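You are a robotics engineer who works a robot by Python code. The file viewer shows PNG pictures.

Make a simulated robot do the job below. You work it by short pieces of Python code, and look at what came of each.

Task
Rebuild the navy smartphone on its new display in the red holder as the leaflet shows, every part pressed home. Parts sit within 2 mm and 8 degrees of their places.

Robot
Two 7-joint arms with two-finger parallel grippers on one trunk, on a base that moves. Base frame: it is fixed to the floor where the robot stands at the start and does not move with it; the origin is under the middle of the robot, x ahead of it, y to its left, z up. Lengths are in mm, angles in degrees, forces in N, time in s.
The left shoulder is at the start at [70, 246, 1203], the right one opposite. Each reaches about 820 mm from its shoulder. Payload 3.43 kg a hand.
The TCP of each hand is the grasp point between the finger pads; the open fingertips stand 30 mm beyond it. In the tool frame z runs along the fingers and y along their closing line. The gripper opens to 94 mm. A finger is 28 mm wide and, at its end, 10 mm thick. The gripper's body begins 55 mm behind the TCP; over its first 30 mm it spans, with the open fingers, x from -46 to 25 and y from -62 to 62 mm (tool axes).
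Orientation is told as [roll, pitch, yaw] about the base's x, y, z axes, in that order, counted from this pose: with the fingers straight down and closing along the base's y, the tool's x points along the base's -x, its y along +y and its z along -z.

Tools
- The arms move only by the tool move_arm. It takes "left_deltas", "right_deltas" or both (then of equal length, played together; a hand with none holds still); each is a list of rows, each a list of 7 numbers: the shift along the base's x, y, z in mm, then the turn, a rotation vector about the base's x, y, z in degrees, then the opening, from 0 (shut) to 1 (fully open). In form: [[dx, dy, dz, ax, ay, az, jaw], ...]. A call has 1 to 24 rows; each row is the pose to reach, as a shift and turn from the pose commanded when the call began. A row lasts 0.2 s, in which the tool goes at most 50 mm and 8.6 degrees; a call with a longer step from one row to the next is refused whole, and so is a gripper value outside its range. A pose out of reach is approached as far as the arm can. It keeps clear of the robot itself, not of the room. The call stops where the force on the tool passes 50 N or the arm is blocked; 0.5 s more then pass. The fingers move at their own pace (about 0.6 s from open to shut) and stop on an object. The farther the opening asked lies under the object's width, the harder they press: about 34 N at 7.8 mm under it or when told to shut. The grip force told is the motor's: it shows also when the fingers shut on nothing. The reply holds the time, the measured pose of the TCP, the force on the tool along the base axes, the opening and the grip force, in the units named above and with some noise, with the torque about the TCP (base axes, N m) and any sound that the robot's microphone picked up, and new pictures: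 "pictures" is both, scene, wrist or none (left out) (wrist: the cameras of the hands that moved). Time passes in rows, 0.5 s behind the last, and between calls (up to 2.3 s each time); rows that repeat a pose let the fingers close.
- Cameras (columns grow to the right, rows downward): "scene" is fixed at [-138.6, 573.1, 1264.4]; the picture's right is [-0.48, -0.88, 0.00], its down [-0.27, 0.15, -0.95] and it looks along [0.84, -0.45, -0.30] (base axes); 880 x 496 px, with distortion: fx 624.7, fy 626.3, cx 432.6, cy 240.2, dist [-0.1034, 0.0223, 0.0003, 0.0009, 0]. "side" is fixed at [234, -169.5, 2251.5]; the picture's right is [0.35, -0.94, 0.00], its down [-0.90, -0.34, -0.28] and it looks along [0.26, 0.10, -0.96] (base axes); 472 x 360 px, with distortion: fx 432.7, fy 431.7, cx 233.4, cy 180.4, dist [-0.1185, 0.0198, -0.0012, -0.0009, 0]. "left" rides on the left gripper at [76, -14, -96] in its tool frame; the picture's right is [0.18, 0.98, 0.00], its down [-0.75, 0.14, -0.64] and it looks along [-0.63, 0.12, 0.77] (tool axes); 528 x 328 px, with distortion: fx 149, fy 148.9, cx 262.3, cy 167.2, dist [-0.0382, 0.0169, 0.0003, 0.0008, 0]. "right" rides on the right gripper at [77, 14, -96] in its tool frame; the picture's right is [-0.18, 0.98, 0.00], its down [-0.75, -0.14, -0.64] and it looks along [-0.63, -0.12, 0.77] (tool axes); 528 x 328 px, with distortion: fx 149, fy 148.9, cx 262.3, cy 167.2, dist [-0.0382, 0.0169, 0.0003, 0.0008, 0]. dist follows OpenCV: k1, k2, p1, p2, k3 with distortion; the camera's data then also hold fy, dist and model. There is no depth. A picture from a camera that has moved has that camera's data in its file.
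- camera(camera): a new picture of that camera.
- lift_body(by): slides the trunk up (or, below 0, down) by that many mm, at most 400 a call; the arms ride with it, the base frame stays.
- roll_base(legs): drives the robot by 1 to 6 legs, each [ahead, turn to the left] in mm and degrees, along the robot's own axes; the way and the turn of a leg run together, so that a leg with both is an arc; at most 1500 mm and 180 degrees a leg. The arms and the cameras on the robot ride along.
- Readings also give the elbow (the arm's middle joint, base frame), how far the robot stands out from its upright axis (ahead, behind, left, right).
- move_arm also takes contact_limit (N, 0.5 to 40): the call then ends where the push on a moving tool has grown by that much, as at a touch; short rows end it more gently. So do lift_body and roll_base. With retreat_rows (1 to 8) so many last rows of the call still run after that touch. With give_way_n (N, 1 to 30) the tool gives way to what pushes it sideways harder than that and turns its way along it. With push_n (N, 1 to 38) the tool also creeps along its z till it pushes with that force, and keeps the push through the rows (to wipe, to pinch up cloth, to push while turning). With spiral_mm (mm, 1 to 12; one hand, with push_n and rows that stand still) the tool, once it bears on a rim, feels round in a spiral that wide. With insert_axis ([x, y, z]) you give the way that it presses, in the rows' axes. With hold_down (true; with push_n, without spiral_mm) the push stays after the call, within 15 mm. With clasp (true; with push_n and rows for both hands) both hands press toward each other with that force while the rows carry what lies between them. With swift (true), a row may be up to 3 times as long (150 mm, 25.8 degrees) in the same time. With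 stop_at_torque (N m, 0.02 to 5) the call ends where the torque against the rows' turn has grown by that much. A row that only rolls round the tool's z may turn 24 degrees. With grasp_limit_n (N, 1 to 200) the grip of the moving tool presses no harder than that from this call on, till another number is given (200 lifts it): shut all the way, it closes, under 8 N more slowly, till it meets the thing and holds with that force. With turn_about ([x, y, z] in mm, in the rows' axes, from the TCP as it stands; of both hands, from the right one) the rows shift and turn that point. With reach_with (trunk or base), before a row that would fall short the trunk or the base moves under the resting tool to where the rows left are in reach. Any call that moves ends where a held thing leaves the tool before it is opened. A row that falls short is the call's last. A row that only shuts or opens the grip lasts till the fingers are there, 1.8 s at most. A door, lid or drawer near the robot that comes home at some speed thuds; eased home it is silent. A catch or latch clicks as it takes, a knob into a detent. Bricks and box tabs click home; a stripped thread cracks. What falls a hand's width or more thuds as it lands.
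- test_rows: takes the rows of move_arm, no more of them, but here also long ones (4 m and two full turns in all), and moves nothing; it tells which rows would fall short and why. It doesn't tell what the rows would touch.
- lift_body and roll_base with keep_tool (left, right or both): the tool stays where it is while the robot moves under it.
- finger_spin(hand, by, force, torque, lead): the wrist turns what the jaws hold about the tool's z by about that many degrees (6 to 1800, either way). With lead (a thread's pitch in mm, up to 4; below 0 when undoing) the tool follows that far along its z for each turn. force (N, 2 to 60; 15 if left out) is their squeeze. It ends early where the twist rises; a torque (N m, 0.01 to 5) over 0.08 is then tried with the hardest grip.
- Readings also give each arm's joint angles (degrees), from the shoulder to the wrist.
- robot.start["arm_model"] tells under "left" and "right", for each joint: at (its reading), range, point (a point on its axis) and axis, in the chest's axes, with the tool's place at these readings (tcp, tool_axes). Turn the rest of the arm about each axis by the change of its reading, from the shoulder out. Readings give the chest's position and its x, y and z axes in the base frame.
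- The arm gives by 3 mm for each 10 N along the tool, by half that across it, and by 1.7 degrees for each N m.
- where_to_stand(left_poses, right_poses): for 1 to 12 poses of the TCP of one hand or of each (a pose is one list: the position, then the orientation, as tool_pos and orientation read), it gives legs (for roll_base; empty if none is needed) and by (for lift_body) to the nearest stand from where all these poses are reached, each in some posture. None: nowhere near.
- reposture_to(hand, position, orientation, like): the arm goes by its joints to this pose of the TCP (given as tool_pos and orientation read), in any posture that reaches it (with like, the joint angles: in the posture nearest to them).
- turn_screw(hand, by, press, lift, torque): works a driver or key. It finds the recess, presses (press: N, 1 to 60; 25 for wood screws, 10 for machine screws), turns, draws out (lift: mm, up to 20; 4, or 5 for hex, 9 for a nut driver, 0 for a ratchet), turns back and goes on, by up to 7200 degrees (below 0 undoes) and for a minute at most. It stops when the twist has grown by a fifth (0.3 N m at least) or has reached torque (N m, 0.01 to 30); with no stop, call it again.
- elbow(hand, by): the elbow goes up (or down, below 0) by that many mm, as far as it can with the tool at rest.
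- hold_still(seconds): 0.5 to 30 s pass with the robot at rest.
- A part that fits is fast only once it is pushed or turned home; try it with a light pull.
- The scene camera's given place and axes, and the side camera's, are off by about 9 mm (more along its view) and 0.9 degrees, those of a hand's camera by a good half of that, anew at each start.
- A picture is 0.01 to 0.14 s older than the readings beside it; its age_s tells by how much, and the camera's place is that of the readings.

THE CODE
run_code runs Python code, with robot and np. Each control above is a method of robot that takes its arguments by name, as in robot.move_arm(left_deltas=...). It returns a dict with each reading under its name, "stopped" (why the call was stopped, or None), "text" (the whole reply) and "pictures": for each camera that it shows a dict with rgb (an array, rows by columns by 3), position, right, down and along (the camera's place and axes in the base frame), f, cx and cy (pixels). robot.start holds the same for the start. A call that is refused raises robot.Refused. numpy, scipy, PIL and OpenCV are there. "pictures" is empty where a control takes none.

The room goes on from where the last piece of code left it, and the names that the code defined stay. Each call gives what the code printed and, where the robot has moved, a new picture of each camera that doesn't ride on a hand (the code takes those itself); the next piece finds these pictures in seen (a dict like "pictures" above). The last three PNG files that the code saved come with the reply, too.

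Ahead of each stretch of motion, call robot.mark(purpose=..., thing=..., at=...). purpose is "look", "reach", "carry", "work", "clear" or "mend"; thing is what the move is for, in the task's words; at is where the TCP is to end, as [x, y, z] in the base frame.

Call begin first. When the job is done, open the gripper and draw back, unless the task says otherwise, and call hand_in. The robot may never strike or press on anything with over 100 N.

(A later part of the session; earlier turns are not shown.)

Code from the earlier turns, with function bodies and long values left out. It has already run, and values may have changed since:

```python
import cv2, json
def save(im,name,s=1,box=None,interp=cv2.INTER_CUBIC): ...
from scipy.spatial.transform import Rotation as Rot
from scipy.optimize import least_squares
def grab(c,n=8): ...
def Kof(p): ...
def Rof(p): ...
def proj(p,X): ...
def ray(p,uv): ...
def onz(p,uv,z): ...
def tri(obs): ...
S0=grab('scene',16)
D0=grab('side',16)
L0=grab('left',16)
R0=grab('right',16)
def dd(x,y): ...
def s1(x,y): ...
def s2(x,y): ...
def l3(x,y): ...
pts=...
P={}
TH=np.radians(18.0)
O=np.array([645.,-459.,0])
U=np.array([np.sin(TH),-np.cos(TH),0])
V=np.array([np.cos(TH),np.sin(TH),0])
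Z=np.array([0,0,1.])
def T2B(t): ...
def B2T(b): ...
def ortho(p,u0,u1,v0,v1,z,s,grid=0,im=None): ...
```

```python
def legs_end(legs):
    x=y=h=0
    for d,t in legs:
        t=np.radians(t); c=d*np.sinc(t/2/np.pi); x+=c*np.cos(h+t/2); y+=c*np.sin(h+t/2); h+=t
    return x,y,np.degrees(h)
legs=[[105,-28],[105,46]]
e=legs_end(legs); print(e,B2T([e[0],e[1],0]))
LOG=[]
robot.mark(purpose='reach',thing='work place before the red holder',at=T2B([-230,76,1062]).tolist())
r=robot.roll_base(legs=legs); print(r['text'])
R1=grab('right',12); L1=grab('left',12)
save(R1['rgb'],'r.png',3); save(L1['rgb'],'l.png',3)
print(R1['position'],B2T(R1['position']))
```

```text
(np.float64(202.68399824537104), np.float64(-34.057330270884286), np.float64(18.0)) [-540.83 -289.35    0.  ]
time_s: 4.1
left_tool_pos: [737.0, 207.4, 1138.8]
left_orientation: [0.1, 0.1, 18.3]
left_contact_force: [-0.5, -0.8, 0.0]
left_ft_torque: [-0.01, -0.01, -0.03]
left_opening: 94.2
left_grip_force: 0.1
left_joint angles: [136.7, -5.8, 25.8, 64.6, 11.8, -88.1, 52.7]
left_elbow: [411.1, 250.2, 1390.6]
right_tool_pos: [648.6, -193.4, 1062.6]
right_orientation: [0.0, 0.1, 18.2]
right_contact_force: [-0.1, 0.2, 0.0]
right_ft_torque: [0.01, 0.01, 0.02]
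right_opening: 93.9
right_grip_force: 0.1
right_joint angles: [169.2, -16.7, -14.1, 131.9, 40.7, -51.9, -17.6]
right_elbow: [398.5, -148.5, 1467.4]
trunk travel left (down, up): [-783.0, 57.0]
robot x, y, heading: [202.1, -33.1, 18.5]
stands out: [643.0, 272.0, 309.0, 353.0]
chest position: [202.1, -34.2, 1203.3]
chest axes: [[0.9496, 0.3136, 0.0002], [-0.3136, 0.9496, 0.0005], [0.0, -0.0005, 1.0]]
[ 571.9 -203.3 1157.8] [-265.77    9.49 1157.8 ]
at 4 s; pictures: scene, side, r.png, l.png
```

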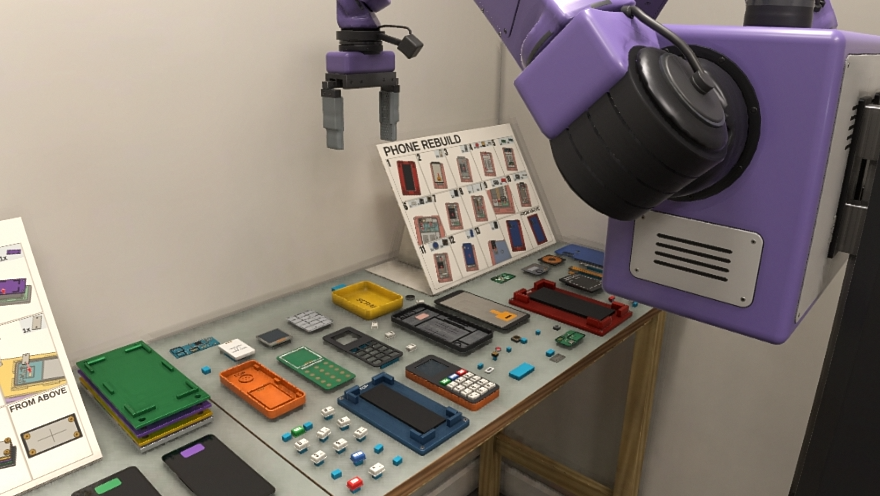

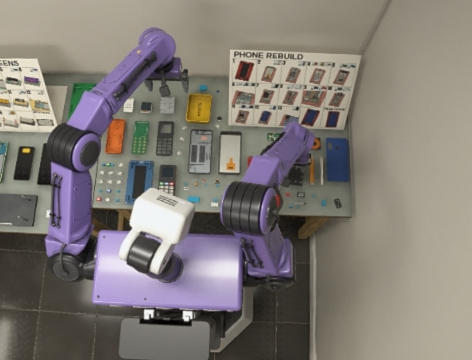

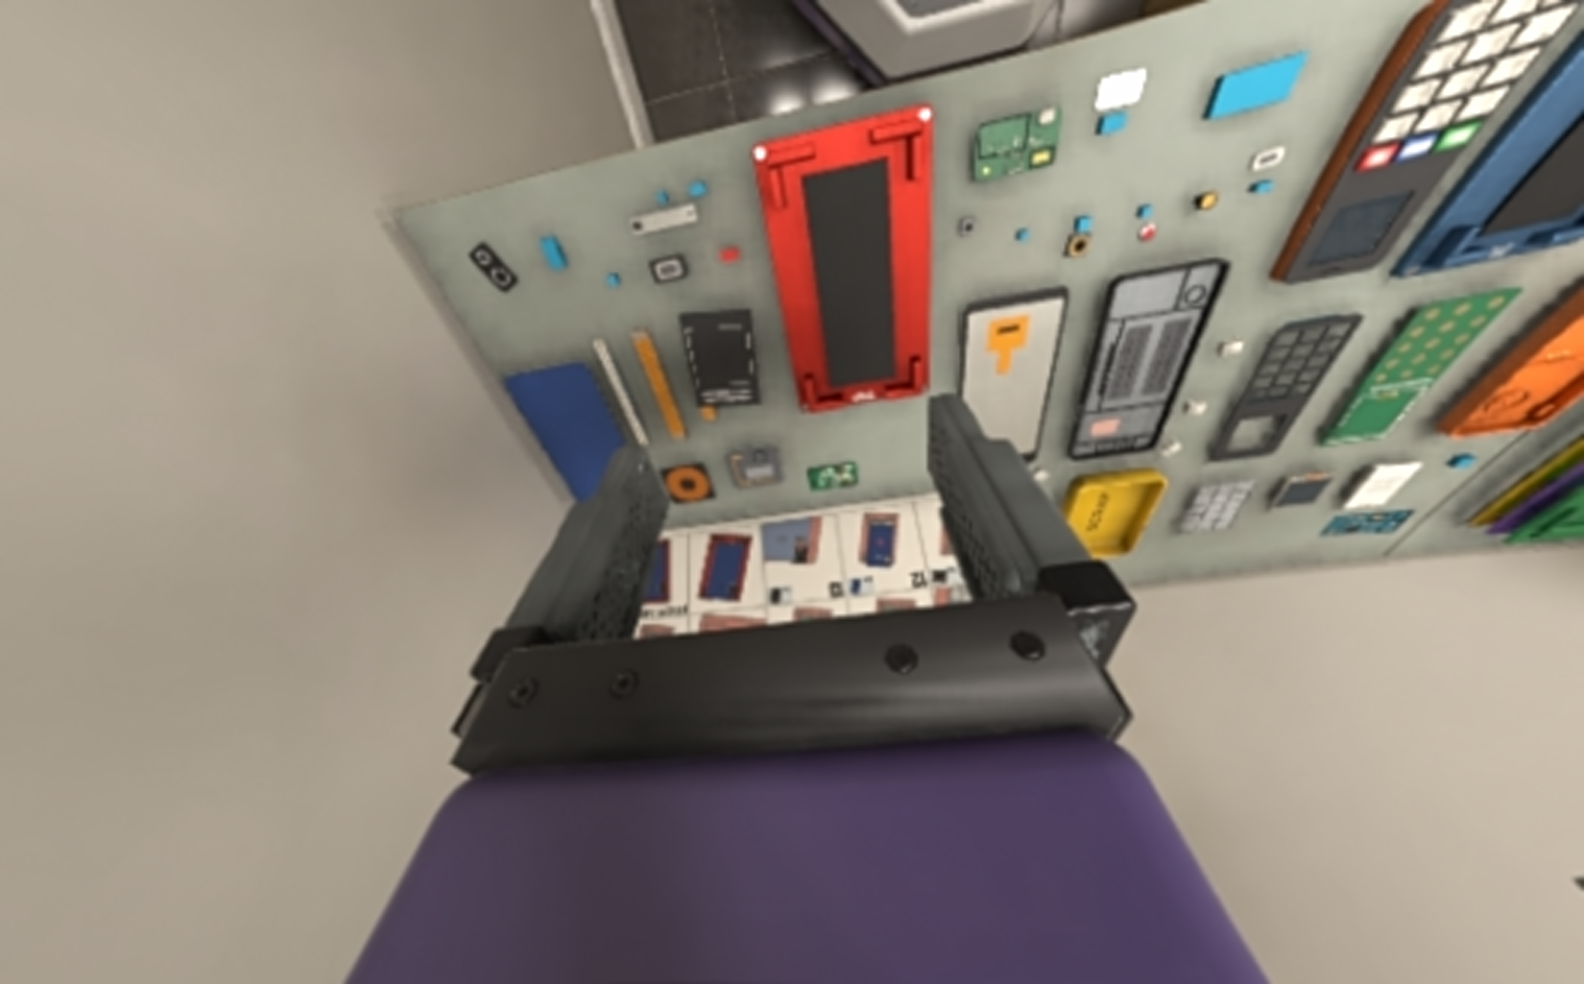

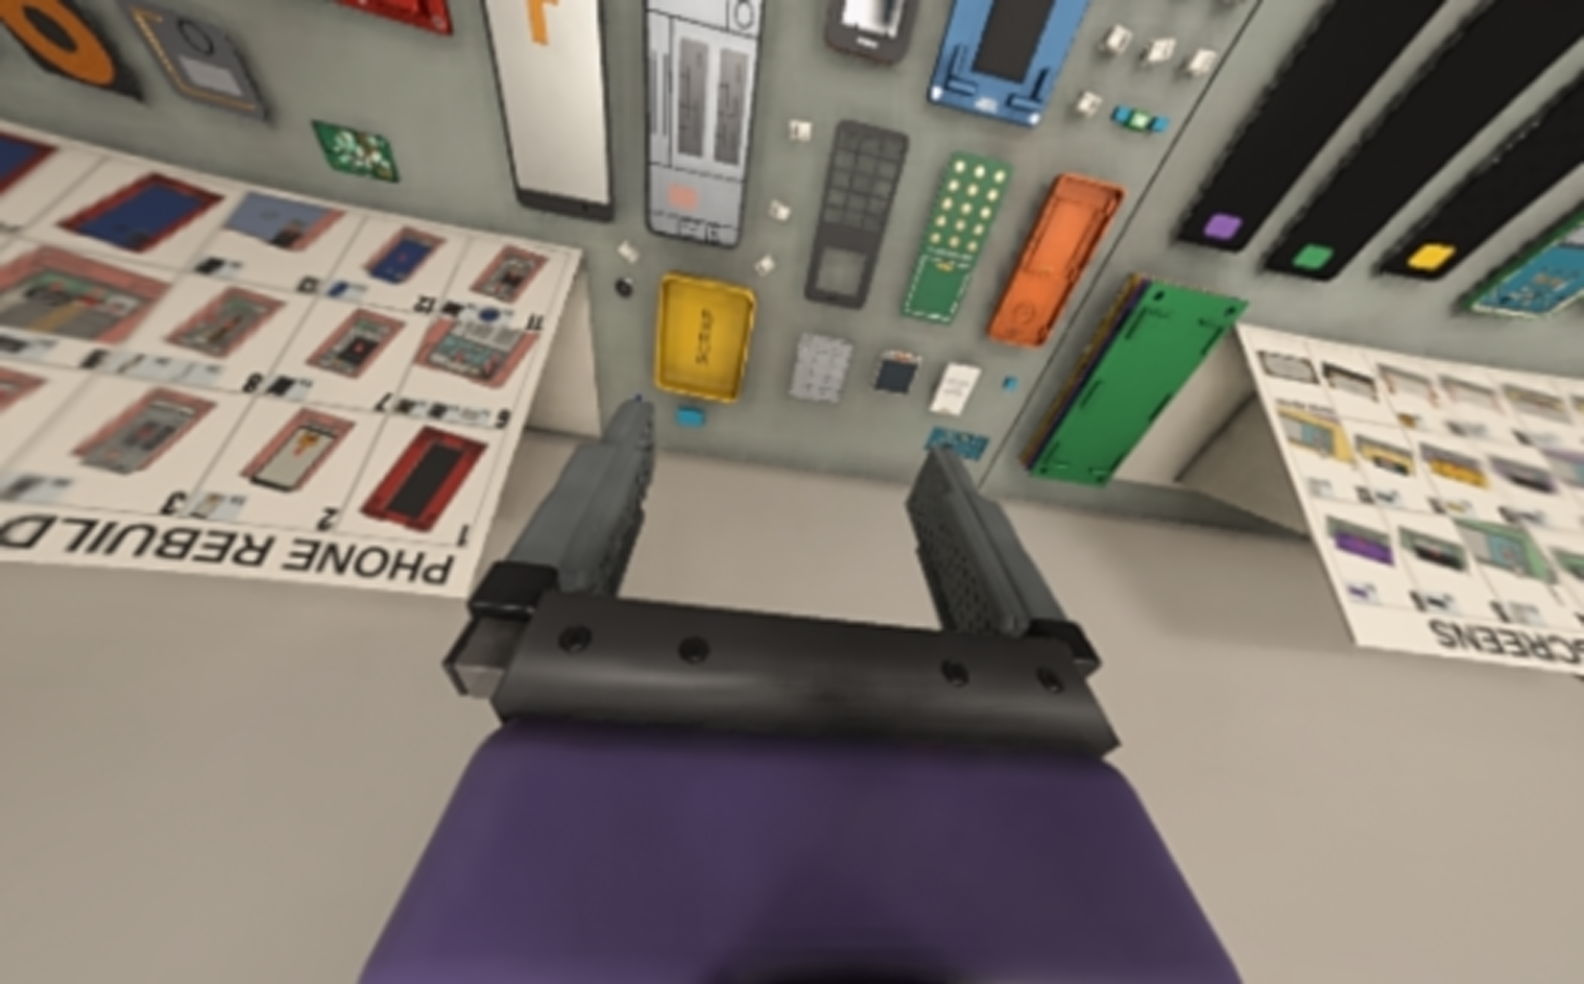

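```python
L0['cam']=L1['cam']='left';R0['cam']=R1['cam']='right';S0['cam']='scene';D0['cam']='side'
def crop_tiles(p,uvs,h=12,s=10,ncol=6,labels=None):
    tiles=[]
    for i,uv in enumerate(uvs):
        pp=p[i] if isinstance(p,list) else p
        M=np.array([[1/s,0,uv[0]-h+.5/s],[0,1/s,uv[1]-h+.5/s]])
        t=cv2.warpAffine(pp['rgb'].astype(np.float32),M,(2*h*s,2*h*s),flags=cv2.INTER_LANCZOS4|cv2.WARP_INVERSE_MAP)
        t=np.clip(t,0,255).astype(np.uint8).copy()
        cv2.drawMarker(t,(h*s,h*s),(0,255,0),cv2.MARKER_CROSS,9,1)
        cv2.putText(t,str(i) if labels is None else labels[i],(3,14),0,.5,(255,255,0),1); t[-1]=0;t[:,-1]=0
        tiles.append(t)
    while len(tiles)%ncol: tiles.append(tiles[0]*0)
    return np.vstack([np.hstack(tiles[i:i+ncol]) for i in range(0,len(tiles),ncol)])
obs={k:list(v) for k,v in pts.items() if k not in('holdBL','holdBR','holdTL','tabcorner')}
obs['leafTL'].append((L1,l3(474,597)))
obs['leafBL'].append((L1,l3(584,249)))
obs['red'].append((R1,l3(729,255)));obs['bigblue'].append((R1,l3(1258,85)));obs['coil'].append((R1,l3(688,483)))
obs['pink']=[(S0,s2(408,366)),(L0,l3(803,420)),(R0,l3(1188,546)),(R1,l3(1104,427)),(L1,l3(682,196))]
obs['cam1']=[(D0,dd(331,990)),(L0,l3(723,269)),(R1,l3(1078,245)),(S0,s2(785,452))]
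obs['vib']=[(D0,dd(179,1009)),(L0,l3(804,240)),(R1,l3(1207,200)),(S0,s2(700,513)),(R0,l3(1220,422))]
obs['keyg']=[(S0,s2(499,622)),(L0,l3(947,215)),(R1,l3(1461,135)),(R0,l3(1410,360))]
obs['keyr']=[(S0,s2(567,586)),(L0,l3(904,220)),(R1,l3(1378,157)),(R0,l3(1348,381)),(D0,dd(12,1006))]
obs['spk']=[(S0,s2(361,287)),(L0,l3(769,481)),(L1,l3(624,287)),(D0,dd(346,550))]
obs['purple']=[(S0,np.array([192.,450.])),(L0,l3(1274,302)),(L1,l3(1222,226))]
obs['green']=[(S0,np.array([106.5,486.])),(L0,l3(1389,292)),(L1,l3(1312,256))]
obs['lensb']=[(S0,s2(1372,211)),(L0,l3(242,265)),(R1,l3(493,267)),(R0,l3(733,561)),(D0,dd(1175,1143))]
obs['gb']=[(S0,s2(732,210)),(D0,dd(728,679)),(R1,l3(833,475)),(L1,l3(357,152))]
obs['slot']=[(S0,s2(754,367)),(D0,dd(424,893)),(R1,l3(1009,329)),(L0,l3(688,335))]
def corr(p,m,e=None):
    q=dict(p);R=Rof(p)
    pos=p['position']+m[:3]@R; R2=Rot.from_rotvec(np.radians(m[3:6])).as_matrix().T@R
    if e is not None:
        pos=pos+e[:3]; R2=R2@Rot.from_rotvec(np.radians(e[3:])).as_matrix().T
    q['position']=pos;q['right'],q['down'],q['along']=R2; return q
cams=['left','right','scene','side'];keys=list(obs)
def res(x):
    M=dict(zip(cams,x[:24].reshape(4,6)));X=x[24:].reshape(-1,3);out=[]
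    cache={}
    for k,Xk in zip(keys,X):
        for p,uv in obs[k]:
            if id(p) not in cache: cache[id(p)]=corr(p,M[p['cam']])
            out+=list((proj(cache[id(p)],Xk)-uv)/.6)
    for c in cams:
        s=(3,.3) if c in('left','right') else (6,.6)
        out+=list(M[c][:3]/s[0])+list(M[c][3:]/s[1])
    return np.array(out)
x0=np.r_[np.zeros(24),np.ravel([tri(obs[k])[0] for k in keys])]
so=least_squares(res,x0,loss='soft_l1')
MC=dict(zip(cams,so.x[:24].reshape(4,6)));print(MC,np.std(so.fun))
for k,X in zip(keys,so.x[24:].reshape(-1,3)):
    P[k]=X;print(k,B2T(X),np.round([np.linalg.norm(proj(corr(p,MC[p['cam']]),X)-uv) for p,uv in obs[k]],1))
```

```text
{'left': array([-0.54, -4.2 , -5.2 , -0.01,  0.37,  0.09]), 'right': array([ 0.37, -0.8 , -0.13, -0.28,  0.18, -0.67]), 'scene': array([ 4.78,  1.63, 12.21, -0.45, -0.04, -0.61]), 'side': array([ 0.25,  1.9 , -4.35, -0.33,  0.73, -0.35])} 0.5396403226037401
leafTL [-434.65  470.41 1060.72] [0.6 0.6 1.2]
leafTR [ -10.84  474.91 1064.21] [0.2 0.1 0.1]
leafBL [-430.26  319.58  799.47] [0.2 0.1 0.1 0.2]
leafBR [ -6.64 323.36 802.63] [0.3 0.  0.4]
red [-210.16   69.59  800.72] [0.5 0.2 0.5 0.2 0.2]
bigblue [-537.78   36.67  798.3 ] [0.4 0.2 0.3 1.3 0.2]
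coil [-117.89  262.66  803.99] [0.4 0.1 0.5 0.1]
pink [-514.49  264.78  800.58] [0.3 0.2 0.2 0.4 0.5]
cam1 [-458.49  105.66  795.67] [0.1 0.2 0.1 0.1]
vib [-532.82   90.76  802.04] [0.2 0.2 0.2 0.3 0.4]
keyg [-651.84   85.28  808.37] [0.2 0.5 0.3 0.5]
keyr [-616.34   85.55  807.95] [0.3 0.1 0.2 0.6 0.3]
spk [-463.69  346.12  796.71] [0.1 0.1 0.2 0.3]
purple [-969.03  197.44  798.08] [0.  0.2 0.2]
green [-1067.84   203.99   796.67] [0.1 0.2 0.6]
lensb [-34.28  46.77 797.19] [0.3 0.6 0.3 0.3 0.1]
gb [-262.33  283.88  796.46] [0.2 0.2 0.5 0.5]
slot [-414.11  156.35  802.53] [0.4 0.2 0.3 0.2]
at 4 s; pictures: none, as the robot has not moved
```

```python
LA=(P['leafBR']-P['leafBL']+P['leafTR']-P['leafTL']);LA/=np.linalg.norm(LA)
LB=(P['leafTL']-P['leafBL']+P['leafTR']-P['leafBR']);LB-=LA*(LB@LA);LB/=np.linalg.norm(LB);LN=np.cross(LA,LB);LO=P['leafBL'].copy()
print(LA,LB,LN)
CR=np.array([[-0.1845,0.9829,0],[-0.7532,-0.1408,-0.6426],[-0.6314,-0.1191,0.7662]]);CP=np.array([77,14,-96.])
def hull(op):
    h=[[x,y,30] for x in(-14,14) for y in(-op/2-10,op/2+10)]+[[x,y,z] for x in(-46,25) for y in(-62,62) for z in(-55,-85)]
    h+=[CP+25*np.array(d) for d in [(1,0,0),(0,1,0),(0,-1,0),(0,0,1),(.7,0,.7),(.6,.6,.6),(.6,-.6,.6),(.7,.7,0),(.7,-.7,0)]]
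    h+=[[65*np.cos(t),65*np.sin(t),z] for t in np.arange(0,6.28,.5) for z in(-120,-230)]
    return np.array(h,float)
gx,gy=np.meshgrid(np.arange(4,528,8),np.arange(4,196,8));gx=(gx-262.3)/149;gy=(gy-167.2)/149
for op in (0,):
  for ax in (-10,0,10,20,30,40):
    row=[]
    for ay in (0,-15,-30,-40,-50,-60):
        n=np.array([np.sin(np.radians(ax))*np.cos(np.radians(ay)),np.sin(np.radians(ay)),np.cos(np.radians(ax))*np.cos(np.radians(ay))])
        d=((hull(op)-CP)@n).max()+18; nc=CR@n
        den=nc[0]*gx+nc[1]*gy+nc[2]; den=np.maximum(den,1e-3)
        apx=d*d/den**3/149**2   # mm2 per px
        rs=1/np.sqrt(apx)
        row.append('%3d:%5d/%5d/%5d'%(d,*[(apx*64)[rs>t].sum() for t in(1.4,1.9,2.5)]))
    print(ax,' | '.join(row))
```

```text
[ 0.32 -0.95  0.01] [0.47 0.17 0.87] [-0.82 -0.27  0.5 ]
-10 157: 8805/    0/    0 | 159: 8797/  676/    0 | 151: 9911/ 3238/  290 | 140: 8896/ 4056/ 1114 | 126: 7773/ 4047/ 1770 | 114: 6811/ 3755/ 1857
0 144:13117/    0/    0 | 145:10275/ 2173/   39 | 139: 9716/ 3944/  893 | 129: 8672/ 4249/ 1560 | 117: 7518/ 4064/ 1966 | 104: 6545/ 3735/ 1987
10 131:12492/ 2344/    0 | 133:10302/ 3020/  415 | 127: 9453/ 4108/ 1234 | 120: 8333/ 4252/ 1808 | 109: 7284/ 4049/ 2074 |  99: 6378/ 3633/ 2007
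20 114:11874/ 3698/   30 | 117: 9869/ 3502/  870 | 113: 8849/ 4160/ 1521 | 107: 7771/ 4142/ 1948 |  98: 6799/ 3863/ 2063 |  94: 6085/ 3539/ 1968
30  95:10914/ 4257/  631 |  99: 9183/ 3714/ 1242 |  97: 8140/ 4097/ 1739 |  92: 7107/ 3969/ 2021 |  86: 6264/ 3652/ 2067 |  88: 5793/ 3381/ 1934
40  74: 9843/ 4454/ 1299 |  78: 8217/ 3733/ 1543 |  78: 7259/ 3919/ 1882 |  76: 6407/ 3695/ 2032 |  74: 5735/ 3413/ 1991 |  82: 5494/ 3267/ 1846
at 4 s; pictures: none, as the robot has not moved
```

```python
RD=np.diag([-1.,1,-1])
def o2R(o): return Rot.from_euler('xyz',o,degrees=True).as_matrix()@RD
def R2o(R): return Rot.from_matrix(R@RD).as_euler('xyz',degrees=True)
def rv(R): return np.degrees(Rot.from_matrix(R).as_rotvec())
def ex(v): return Rot.from_rotvec(np.radians(v)).as_matrix()
CMD={'right':dict(p=np.array([649.0,-193.0,1062.0]),R=o2R([0,0,18.25]),j=1.0),'left':dict(p=np.array([737.,207.4,1138.8]),R=o2R([0,0,18.25]),j=1.0)}
def plan(wps,hand='right',vmax=42,wmax=7.5,n=None,ease=True):
    """wps: list of (pos,R,jaw); smooth rows through them"""
    c=CMD[hand];ps=[c['p']];Rs=[c['R']];js=[c['j']]
    for w in wps:
        ps.append(np.array(w[0],float));Rs.append(Rs[-1] if w[1] is None else w[1]);js.append(js[-1] if w[2] is None else w[2])
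    seg=[max(np.linalg.norm(ps[i+1]-ps[i])/vmax,np.linalg.norm(rv(Rs[i+1]@Rs[i].T))/wmax,1e-3) for i in range(len(wps))]
    S=np.r_[0,np.cumsum(seg)];tot=S[-1]
    N=n or int(np.ceil(tot+(1.0 if ease and tot>1 else 0)))
    w=np.ones(N)
    if ease and N>2: w[0]=.55;w[-1]=.45
    t=np.cumsum(w)/w.sum()*tot;rows=[]
    for s in t:
        i=min(np.searchsorted(S,s-1e-9)-1,len(wps)-1);i=max(i,0);f=min((s-S[i])/seg[i],1)
        p=ps[i]+(ps[i+1]-ps[i])*f;R=ex(rv(Rs[i+1]@Rs[i].T)*f)@Rs[i];j=js[i]+(js[i+1]-js[i])*f
        rows.append([*(p-c['p']),*rv(R@c['R'].T),float(np.clip(j,0,1))])
    return [[float(x) for x in r] for r in rows]
LAST=None
def run(rows,hand='right',quiet=False,**kw):
    global LAST
    r=robot.move_arm(**{hand+'_deltas':rows},**kw);c=CMD[hand];LAST=r
    mp=np.array(r[hand+'_tool_pos']);mR=o2R(r[hand+'_orientation'])
    tp=c['p']+np.array(rows[-1][:3]);tR=ex(rows[-1][3:6])@c['R']
    special=any(k in kw for k in('push_n','give_way_n','reach_with'))
    if r['stopped'] or special: c['p']=mp.copy();c['R']=mR if (r['stopped'] and np.linalg.norm(rows[-1][3:6])>.5) else tR
    else: c['p']=tp;c['R']=tR
    c['j']=rows[-1][6]
    LOG.append(dict(hand=hand,rows=rows,kw=kw,r={k:v for k,v in r.items() if k!='pictures'},cp=c['p'].copy(),cR=c['R'].copy()))
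    if not quiet:
        known=('time_s','left_','right_','trunk travel','robot x','stands out','chest ')
        extra=[l for l in r['text'].split('\n') if not l.startswith(known)]
        print('t%.1f'%r['time_s'],'T',B2T(mp),'err',B2T(mp)-B2T(tp),'rot',rv(mR@tR.T),'F',r[hand+'_contact_force'],'op',r[hand+'_opening'],'gf',r[hand+'_grip_force'],'stop',r['stopped'],extra)
    return r
def go(wps,hand='right',vmax=42,wmax=7.5,n=None,ease=True,**kw):
    rows=plan(wps,hand,vmax,wmax,n,ease)
    assert len(rows)<=24,len(rows)
    return run(rows,hand,**kw)
def test(wps,hand='right',**k):
    rows=plan(wps,hand,**k); print(len(rows),robot.test_rows(**{hand+'_deltas':rows[-24:]})['text'])
PICS=[]
def shot(hand='right',n=12):
    p=grab(hand,n);p['cam']=hand;p['cp']=CMD[hand]['p'].copy();p['cR']=CMD[hand]['R'].copy()
    if LAST: p['mp']=np.array(LAST[hand+'_tool_pos']);p['mR']=o2R(LAST[hand+'_orientation']);p['op']=LAST[hand+'_opening']
    p['id']=len(PICS);PICS.append(p);return p
# reading attitude
ax,ay=np.radians([15,-35]);nt=np.array([np.sin(ax)*np.cos(ay),np.sin(ay),np.cos(ax)*np.cos(ay)])
tt=np.array([0,0,30.])-CP;tt-=nt*(tt@nt);tt/=np.linalg.norm(tt)
RL=np.c_[-LN,-LA,np.cross(-LN,-LA)]@np.c_[nt,tt,np.cross(nt,tt)].T
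dL=((hull(2)-CP)@nt).max()+20;print(R2o(RL),dL)
def readpose(a,b,d=None):
    cam=LO+LA*a+LB*b+LN*(d or dL); return cam-RL@CP
def leafimg(p,a0,a1,b0,b1,s):
    aa,bb=np.meshgrid(a0+(np.arange(int((a1-a0)*s))+.5)/s,b1-(np.arange(int((b1-b0)*s))+.5)/s)
    m=proj(p,LO+aa[...,None]*LA+bb[...,None]*LB).astype(np.float32)
    return cv2.remap(p['rgb'].astype(np.float32),m[...,0],m[...,1],cv2.INTER_LANCZOS4)
for ab in[(372,215),(212,215),(52,130),(372,130),(212,50),(52,50)]:
    print(ab,B2T(readpose(*ab)));test([(readpose(*ab),RL,0.02)])
# where the view falls
q=dict(R1);q['position']=readpose(0,0)+RL@CP;q['right'],q['down'],q['along']=CR@RL.T
for uv in[(0,0),(60,0),(150,0),(0,60),(0,120),(0,190),(70,60),(150,120)]:
    d=ray(q,uv)[0];X=q['position']+d*((LO-q['position'])@LN)/(d@LN);print(uv,np.array([(X-LO)@LA,(X-LO)@LB]))
save(leafimg(corr(D0,MC['side']),0,424,0,302,3),'d.png')
```

```text
[-25.97 -33.58 103.13] 120.67889998505112
(372, 215) [-163.72  390.01 1024.7 ]
13 every row is in reach
(212, 215) [-323.71  388.44 1023.44]
13 every row is in reach
(52, 130) [-482.71  344.33  948.61]
13 every row is in reach
(372, 130) [-162.73  347.45  951.12]
13 every row is in reach
(212, 50) [-321.78  305.84  880.62]
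13 every row is in reach
(52, 50) [-481.77  304.28  879.37]
13 every row is in reach
(0, 0) [12.88 20.72]
(60, 0) [6.03 7.83]
(150, 0) [-10.91 -19.05]
(0, 60) [ 9.52 41.05]
(0, 120) [ 4.31 66.94]
(0, 190) [ -5.07 107.23]
(70, 60) [-0.97 27.13]
(150, 120) [-38.14  36.19]
at 4 s; pictures: scene, side, d.png
```

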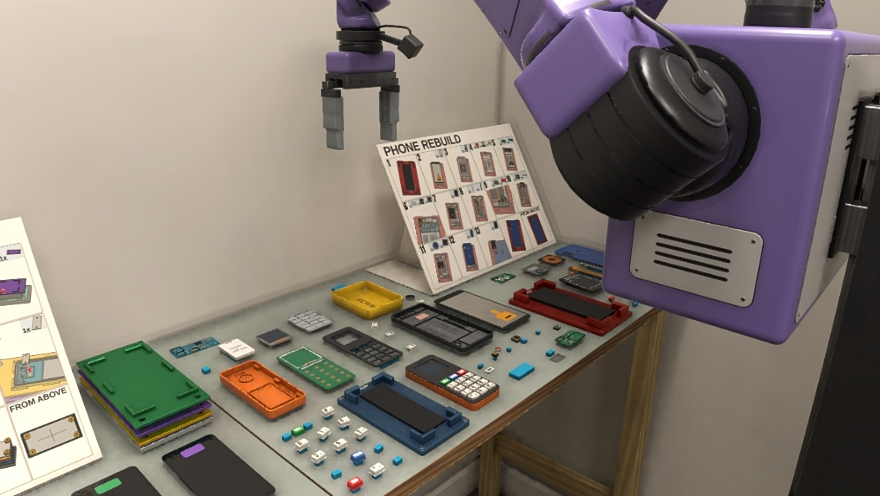

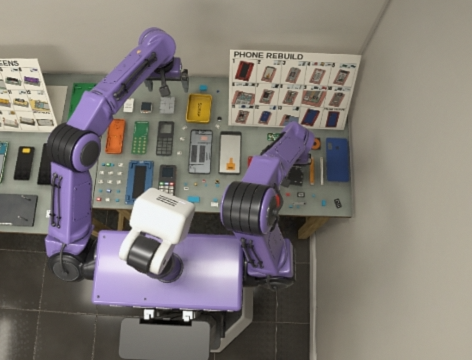

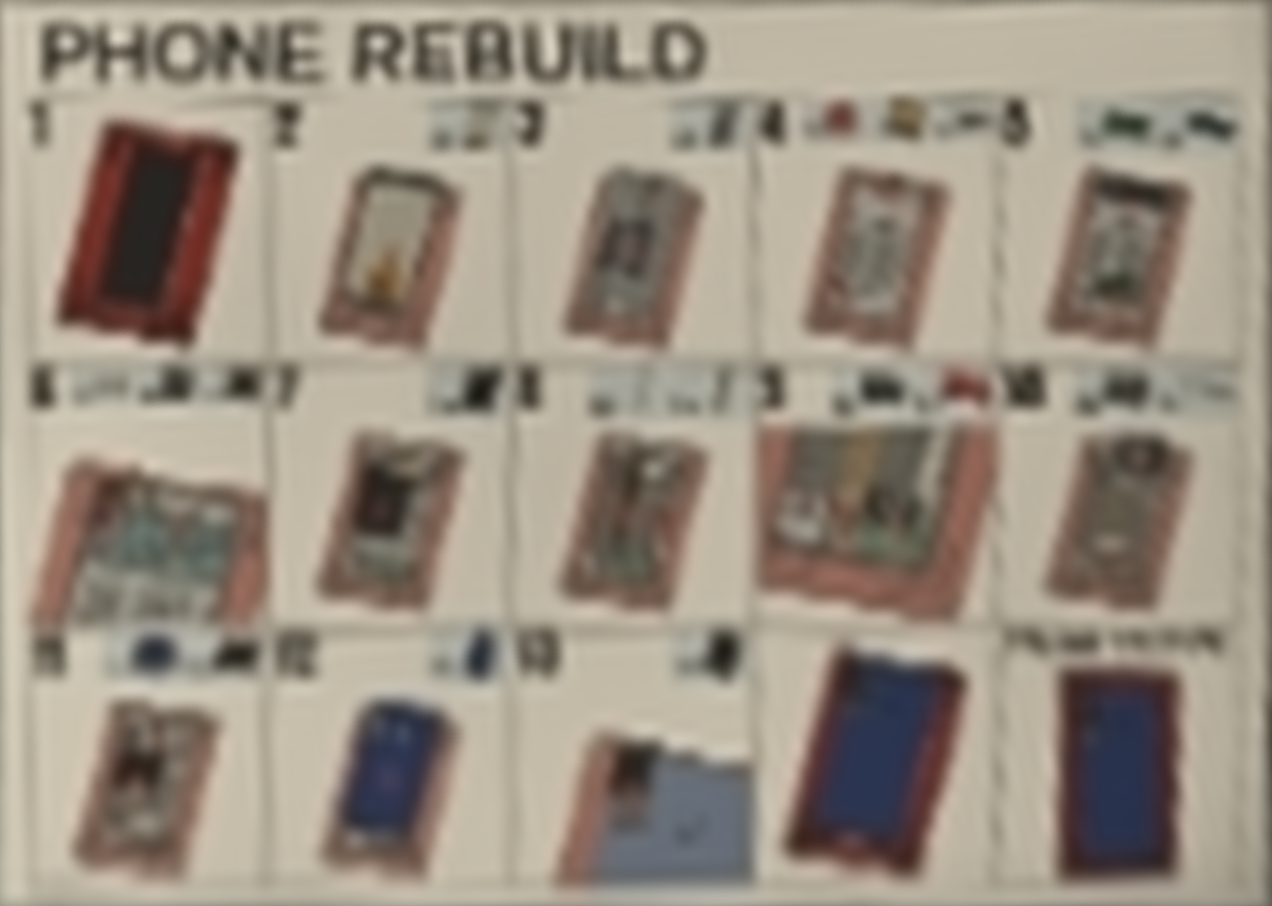

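```python
RL=ex(LN*15)@RL
p=readpose(400,200);print(B2T(p),R2o(RL))
H=B2T(p+hull(2)@RL.T);print(H.min(0),H.max(0))
robot.mark(purpose='look',thing='leaflet',at=p.tolist())
r=go([(p+LN*60-LA*20,RL,0.02),(p,RL,0.02)])
print(r['right_joint angles'],B2T(r['right_elbow']))
A5=shot(n=16);save(A5['rgb'],'r.png',3)
save(leafimg(corr(A5,MC['right']),245,420,165,280,8),'lf.png')
```

```text
[-134.86  369.22  988.5 ] [-26.3  -20.61 110.83]
[-166.24  212.68  953.83] [   3.43  402.88 1216.85]
t8.1 T [-135.6   370.64  988.5 ] err [-0.74  1.42  0.  ] rot [ 0.15 -0.14 -0.  ] F [0.8, 0.5, 0.0] op 1.2 gf 0.0 stop None ["right joints allow a turn about the tool's z of: [300.0, -90.0]"]
[121.5, 40.2, 15.6, 66.1, 7.4, -46.2, -104.2] [-113.9    -9.15 1294.2 ]
at 8 s; pictures: scene, side, r.png, lf.png
```

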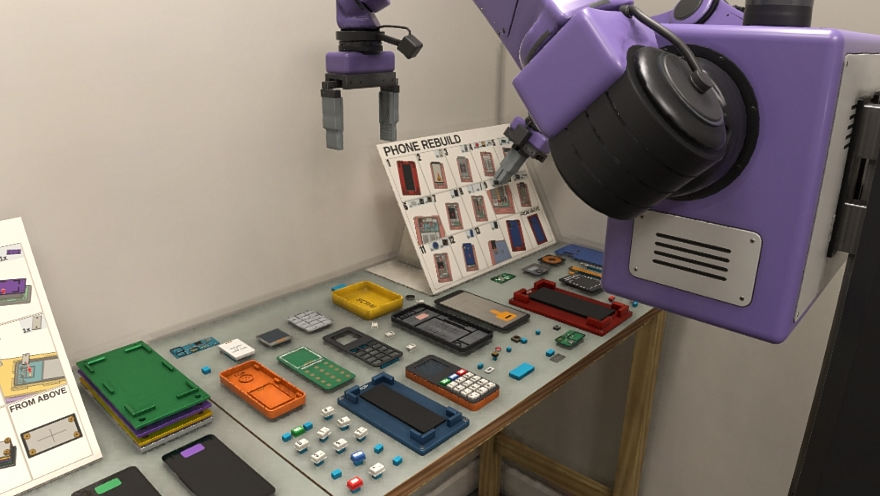

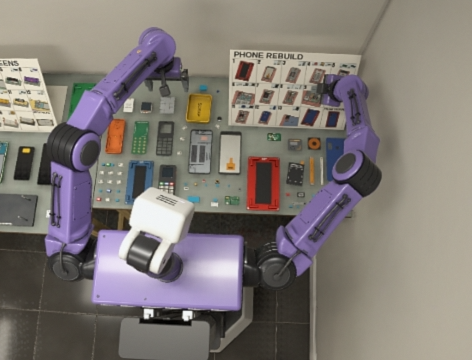

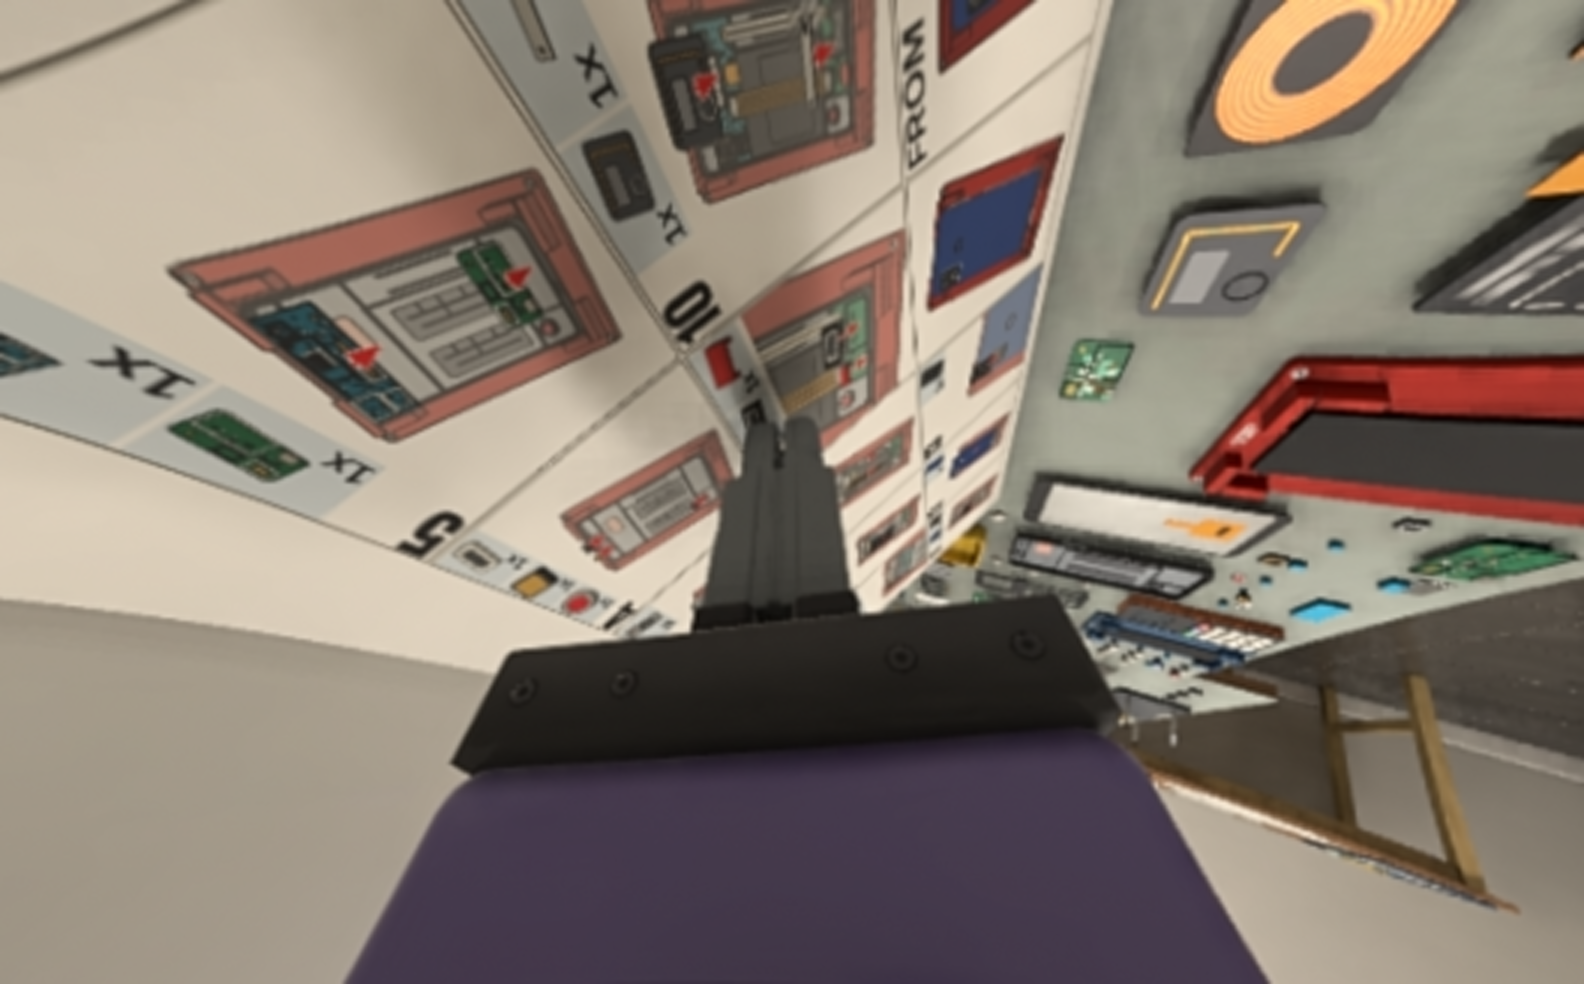

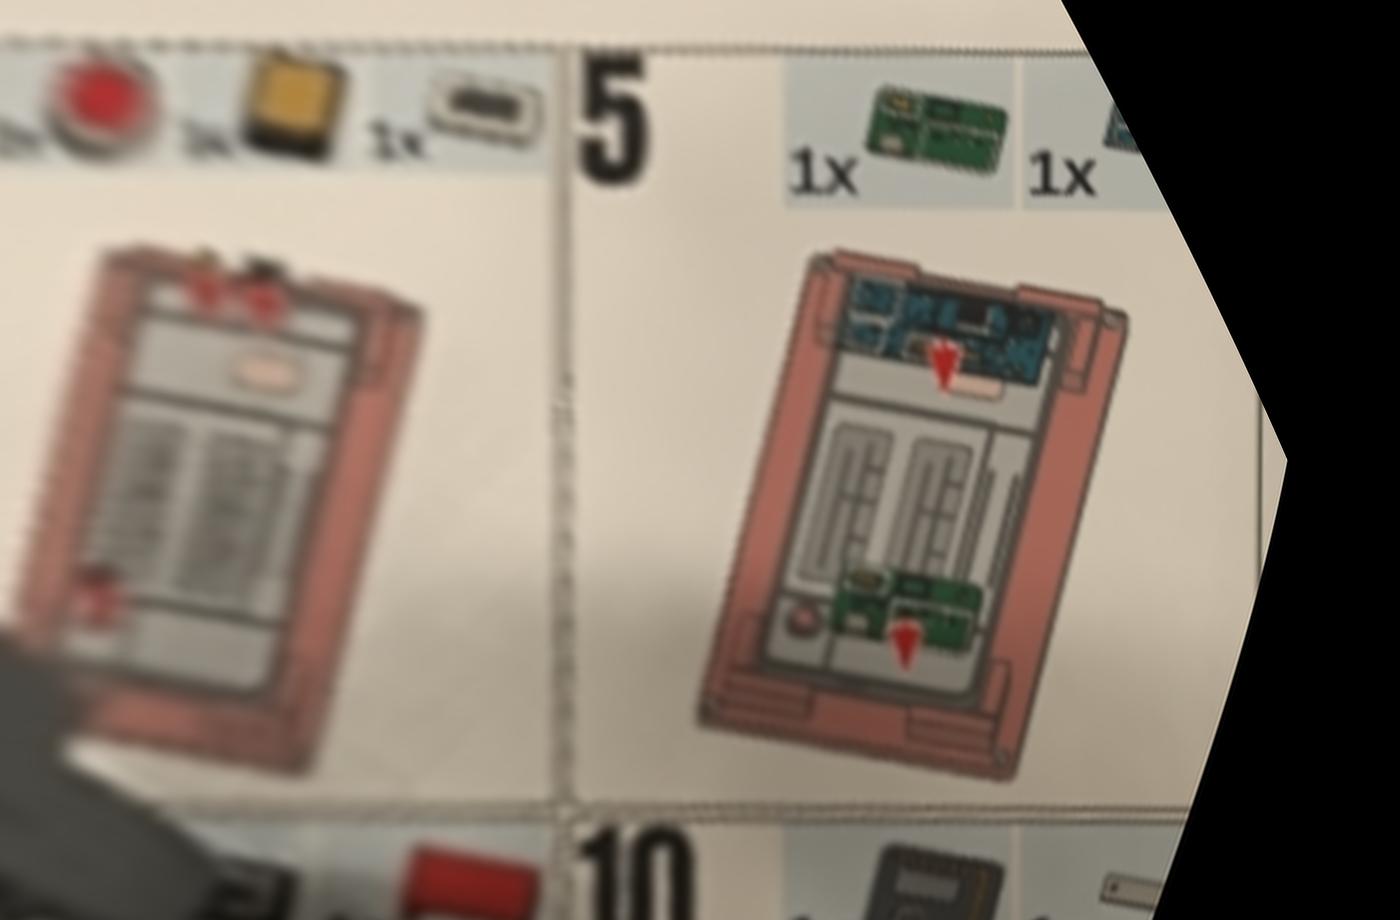

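```python
LF={5:A5}
robot.mark(purpose='look',thing='leaflet',at=readpose(92,118).tolist())
for k,ab in[(4,(316,205)),(10,(394,114)),(9,(330,118)),(8,(236,114)),(7,(155,114)),(6,(92,112))]:
    go([(readpose(*ab),RL,0.02)],vmax=45);LF[k]=shot(n=16)
def panel(k,s=9,p=None):
    c=(k-1)%5;rw=(k-1)//5;a0=8+80.7*c;b1=277-92*rw
    return leafimg(corr(p or LF[k],MC['right']),a0-3,a0+85,b1-100,b1+3,s)
save(np.hstack([panel(4),panel(10)]),'a.png');save(np.hstack([panel(8),panel(9)]),'b.png');save(np.hstack([panel(6),panel(7)]),'c.png')
for ab in[(245,52),(155,52),(78,52)]:
    print(B2T(readpose(*ab)+hull(2)@RL.T).min(0))
```

```text
t9.3 T [-217.88  369.83  990.3 ] err [ 1.03 -1.07 -1.87] rot [ 0.15 -0.14 -0.1 ] F [0.3, -0.5, 0.8] op 1.2 gf 0.2 stop None ["right joints allow a turn about the tool's z of: [300.0, -110.0]"]
t10.7 T [-139.81  325.33  913.7 ] err [ 0.04 -0.78 -0.31] rot [ 0.15 -0.14 -0.  ] F [0.0, 0.7, 0.0] op 1.2 gf 0.1 stop None ["right joints allow a turn about the tool's z of: [320.0, -90.0]"]
t11.9 T [-203.83  326.67  917.3 ] err [ 0.07 -0.81  0.33] rot [ 0.15 -0.14 -0.1 ] F [0.0, -0.1, -0.1] op 1.2 gf 0.0 stop None ["right joints allow a turn about the tool's z of: [320.0, -100.0]"]
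t13.2 T [-297.32  324.04  911.6 ] err [ 0.52 -0.53 -1.17] rot [ 0.15 -0.14 -0.1 ] F [0.1, 0.7, -0.5] op 1.2 gf 0.0 stop None ["right joints allow a turn about the tool's z of: [320.0, -120.0]"]
t14.4 T [-379.31  323.13  911.3 ] err [-0.48 -0.64 -0.84] rot [ 0.15 -0.14 -0.  ] F [0.1, 0.0, 0.7] op 1.2 gf 0.0 stop None ["right joints allow a turn about the tool's z of: [320.0, -140.0]"]
t15.6 T [-441.7   322.05  909.4 ] err [ 0.11 -0.1  -0.51] rot [ 0.03 -0.09 -0.07] F [0.2, 0.1, -0.1] op 1.2 gf 0.0 stop None ["right joints allow a turn about the tool's z of: [320.0, -150.0]"]
[-319.49  137.07  824.51]
[-409.49  136.19  823.81]
[-486.48  135.44  823.2 ]
at 16 s; pictures: scene, side, a.png, b.png, c.png
```

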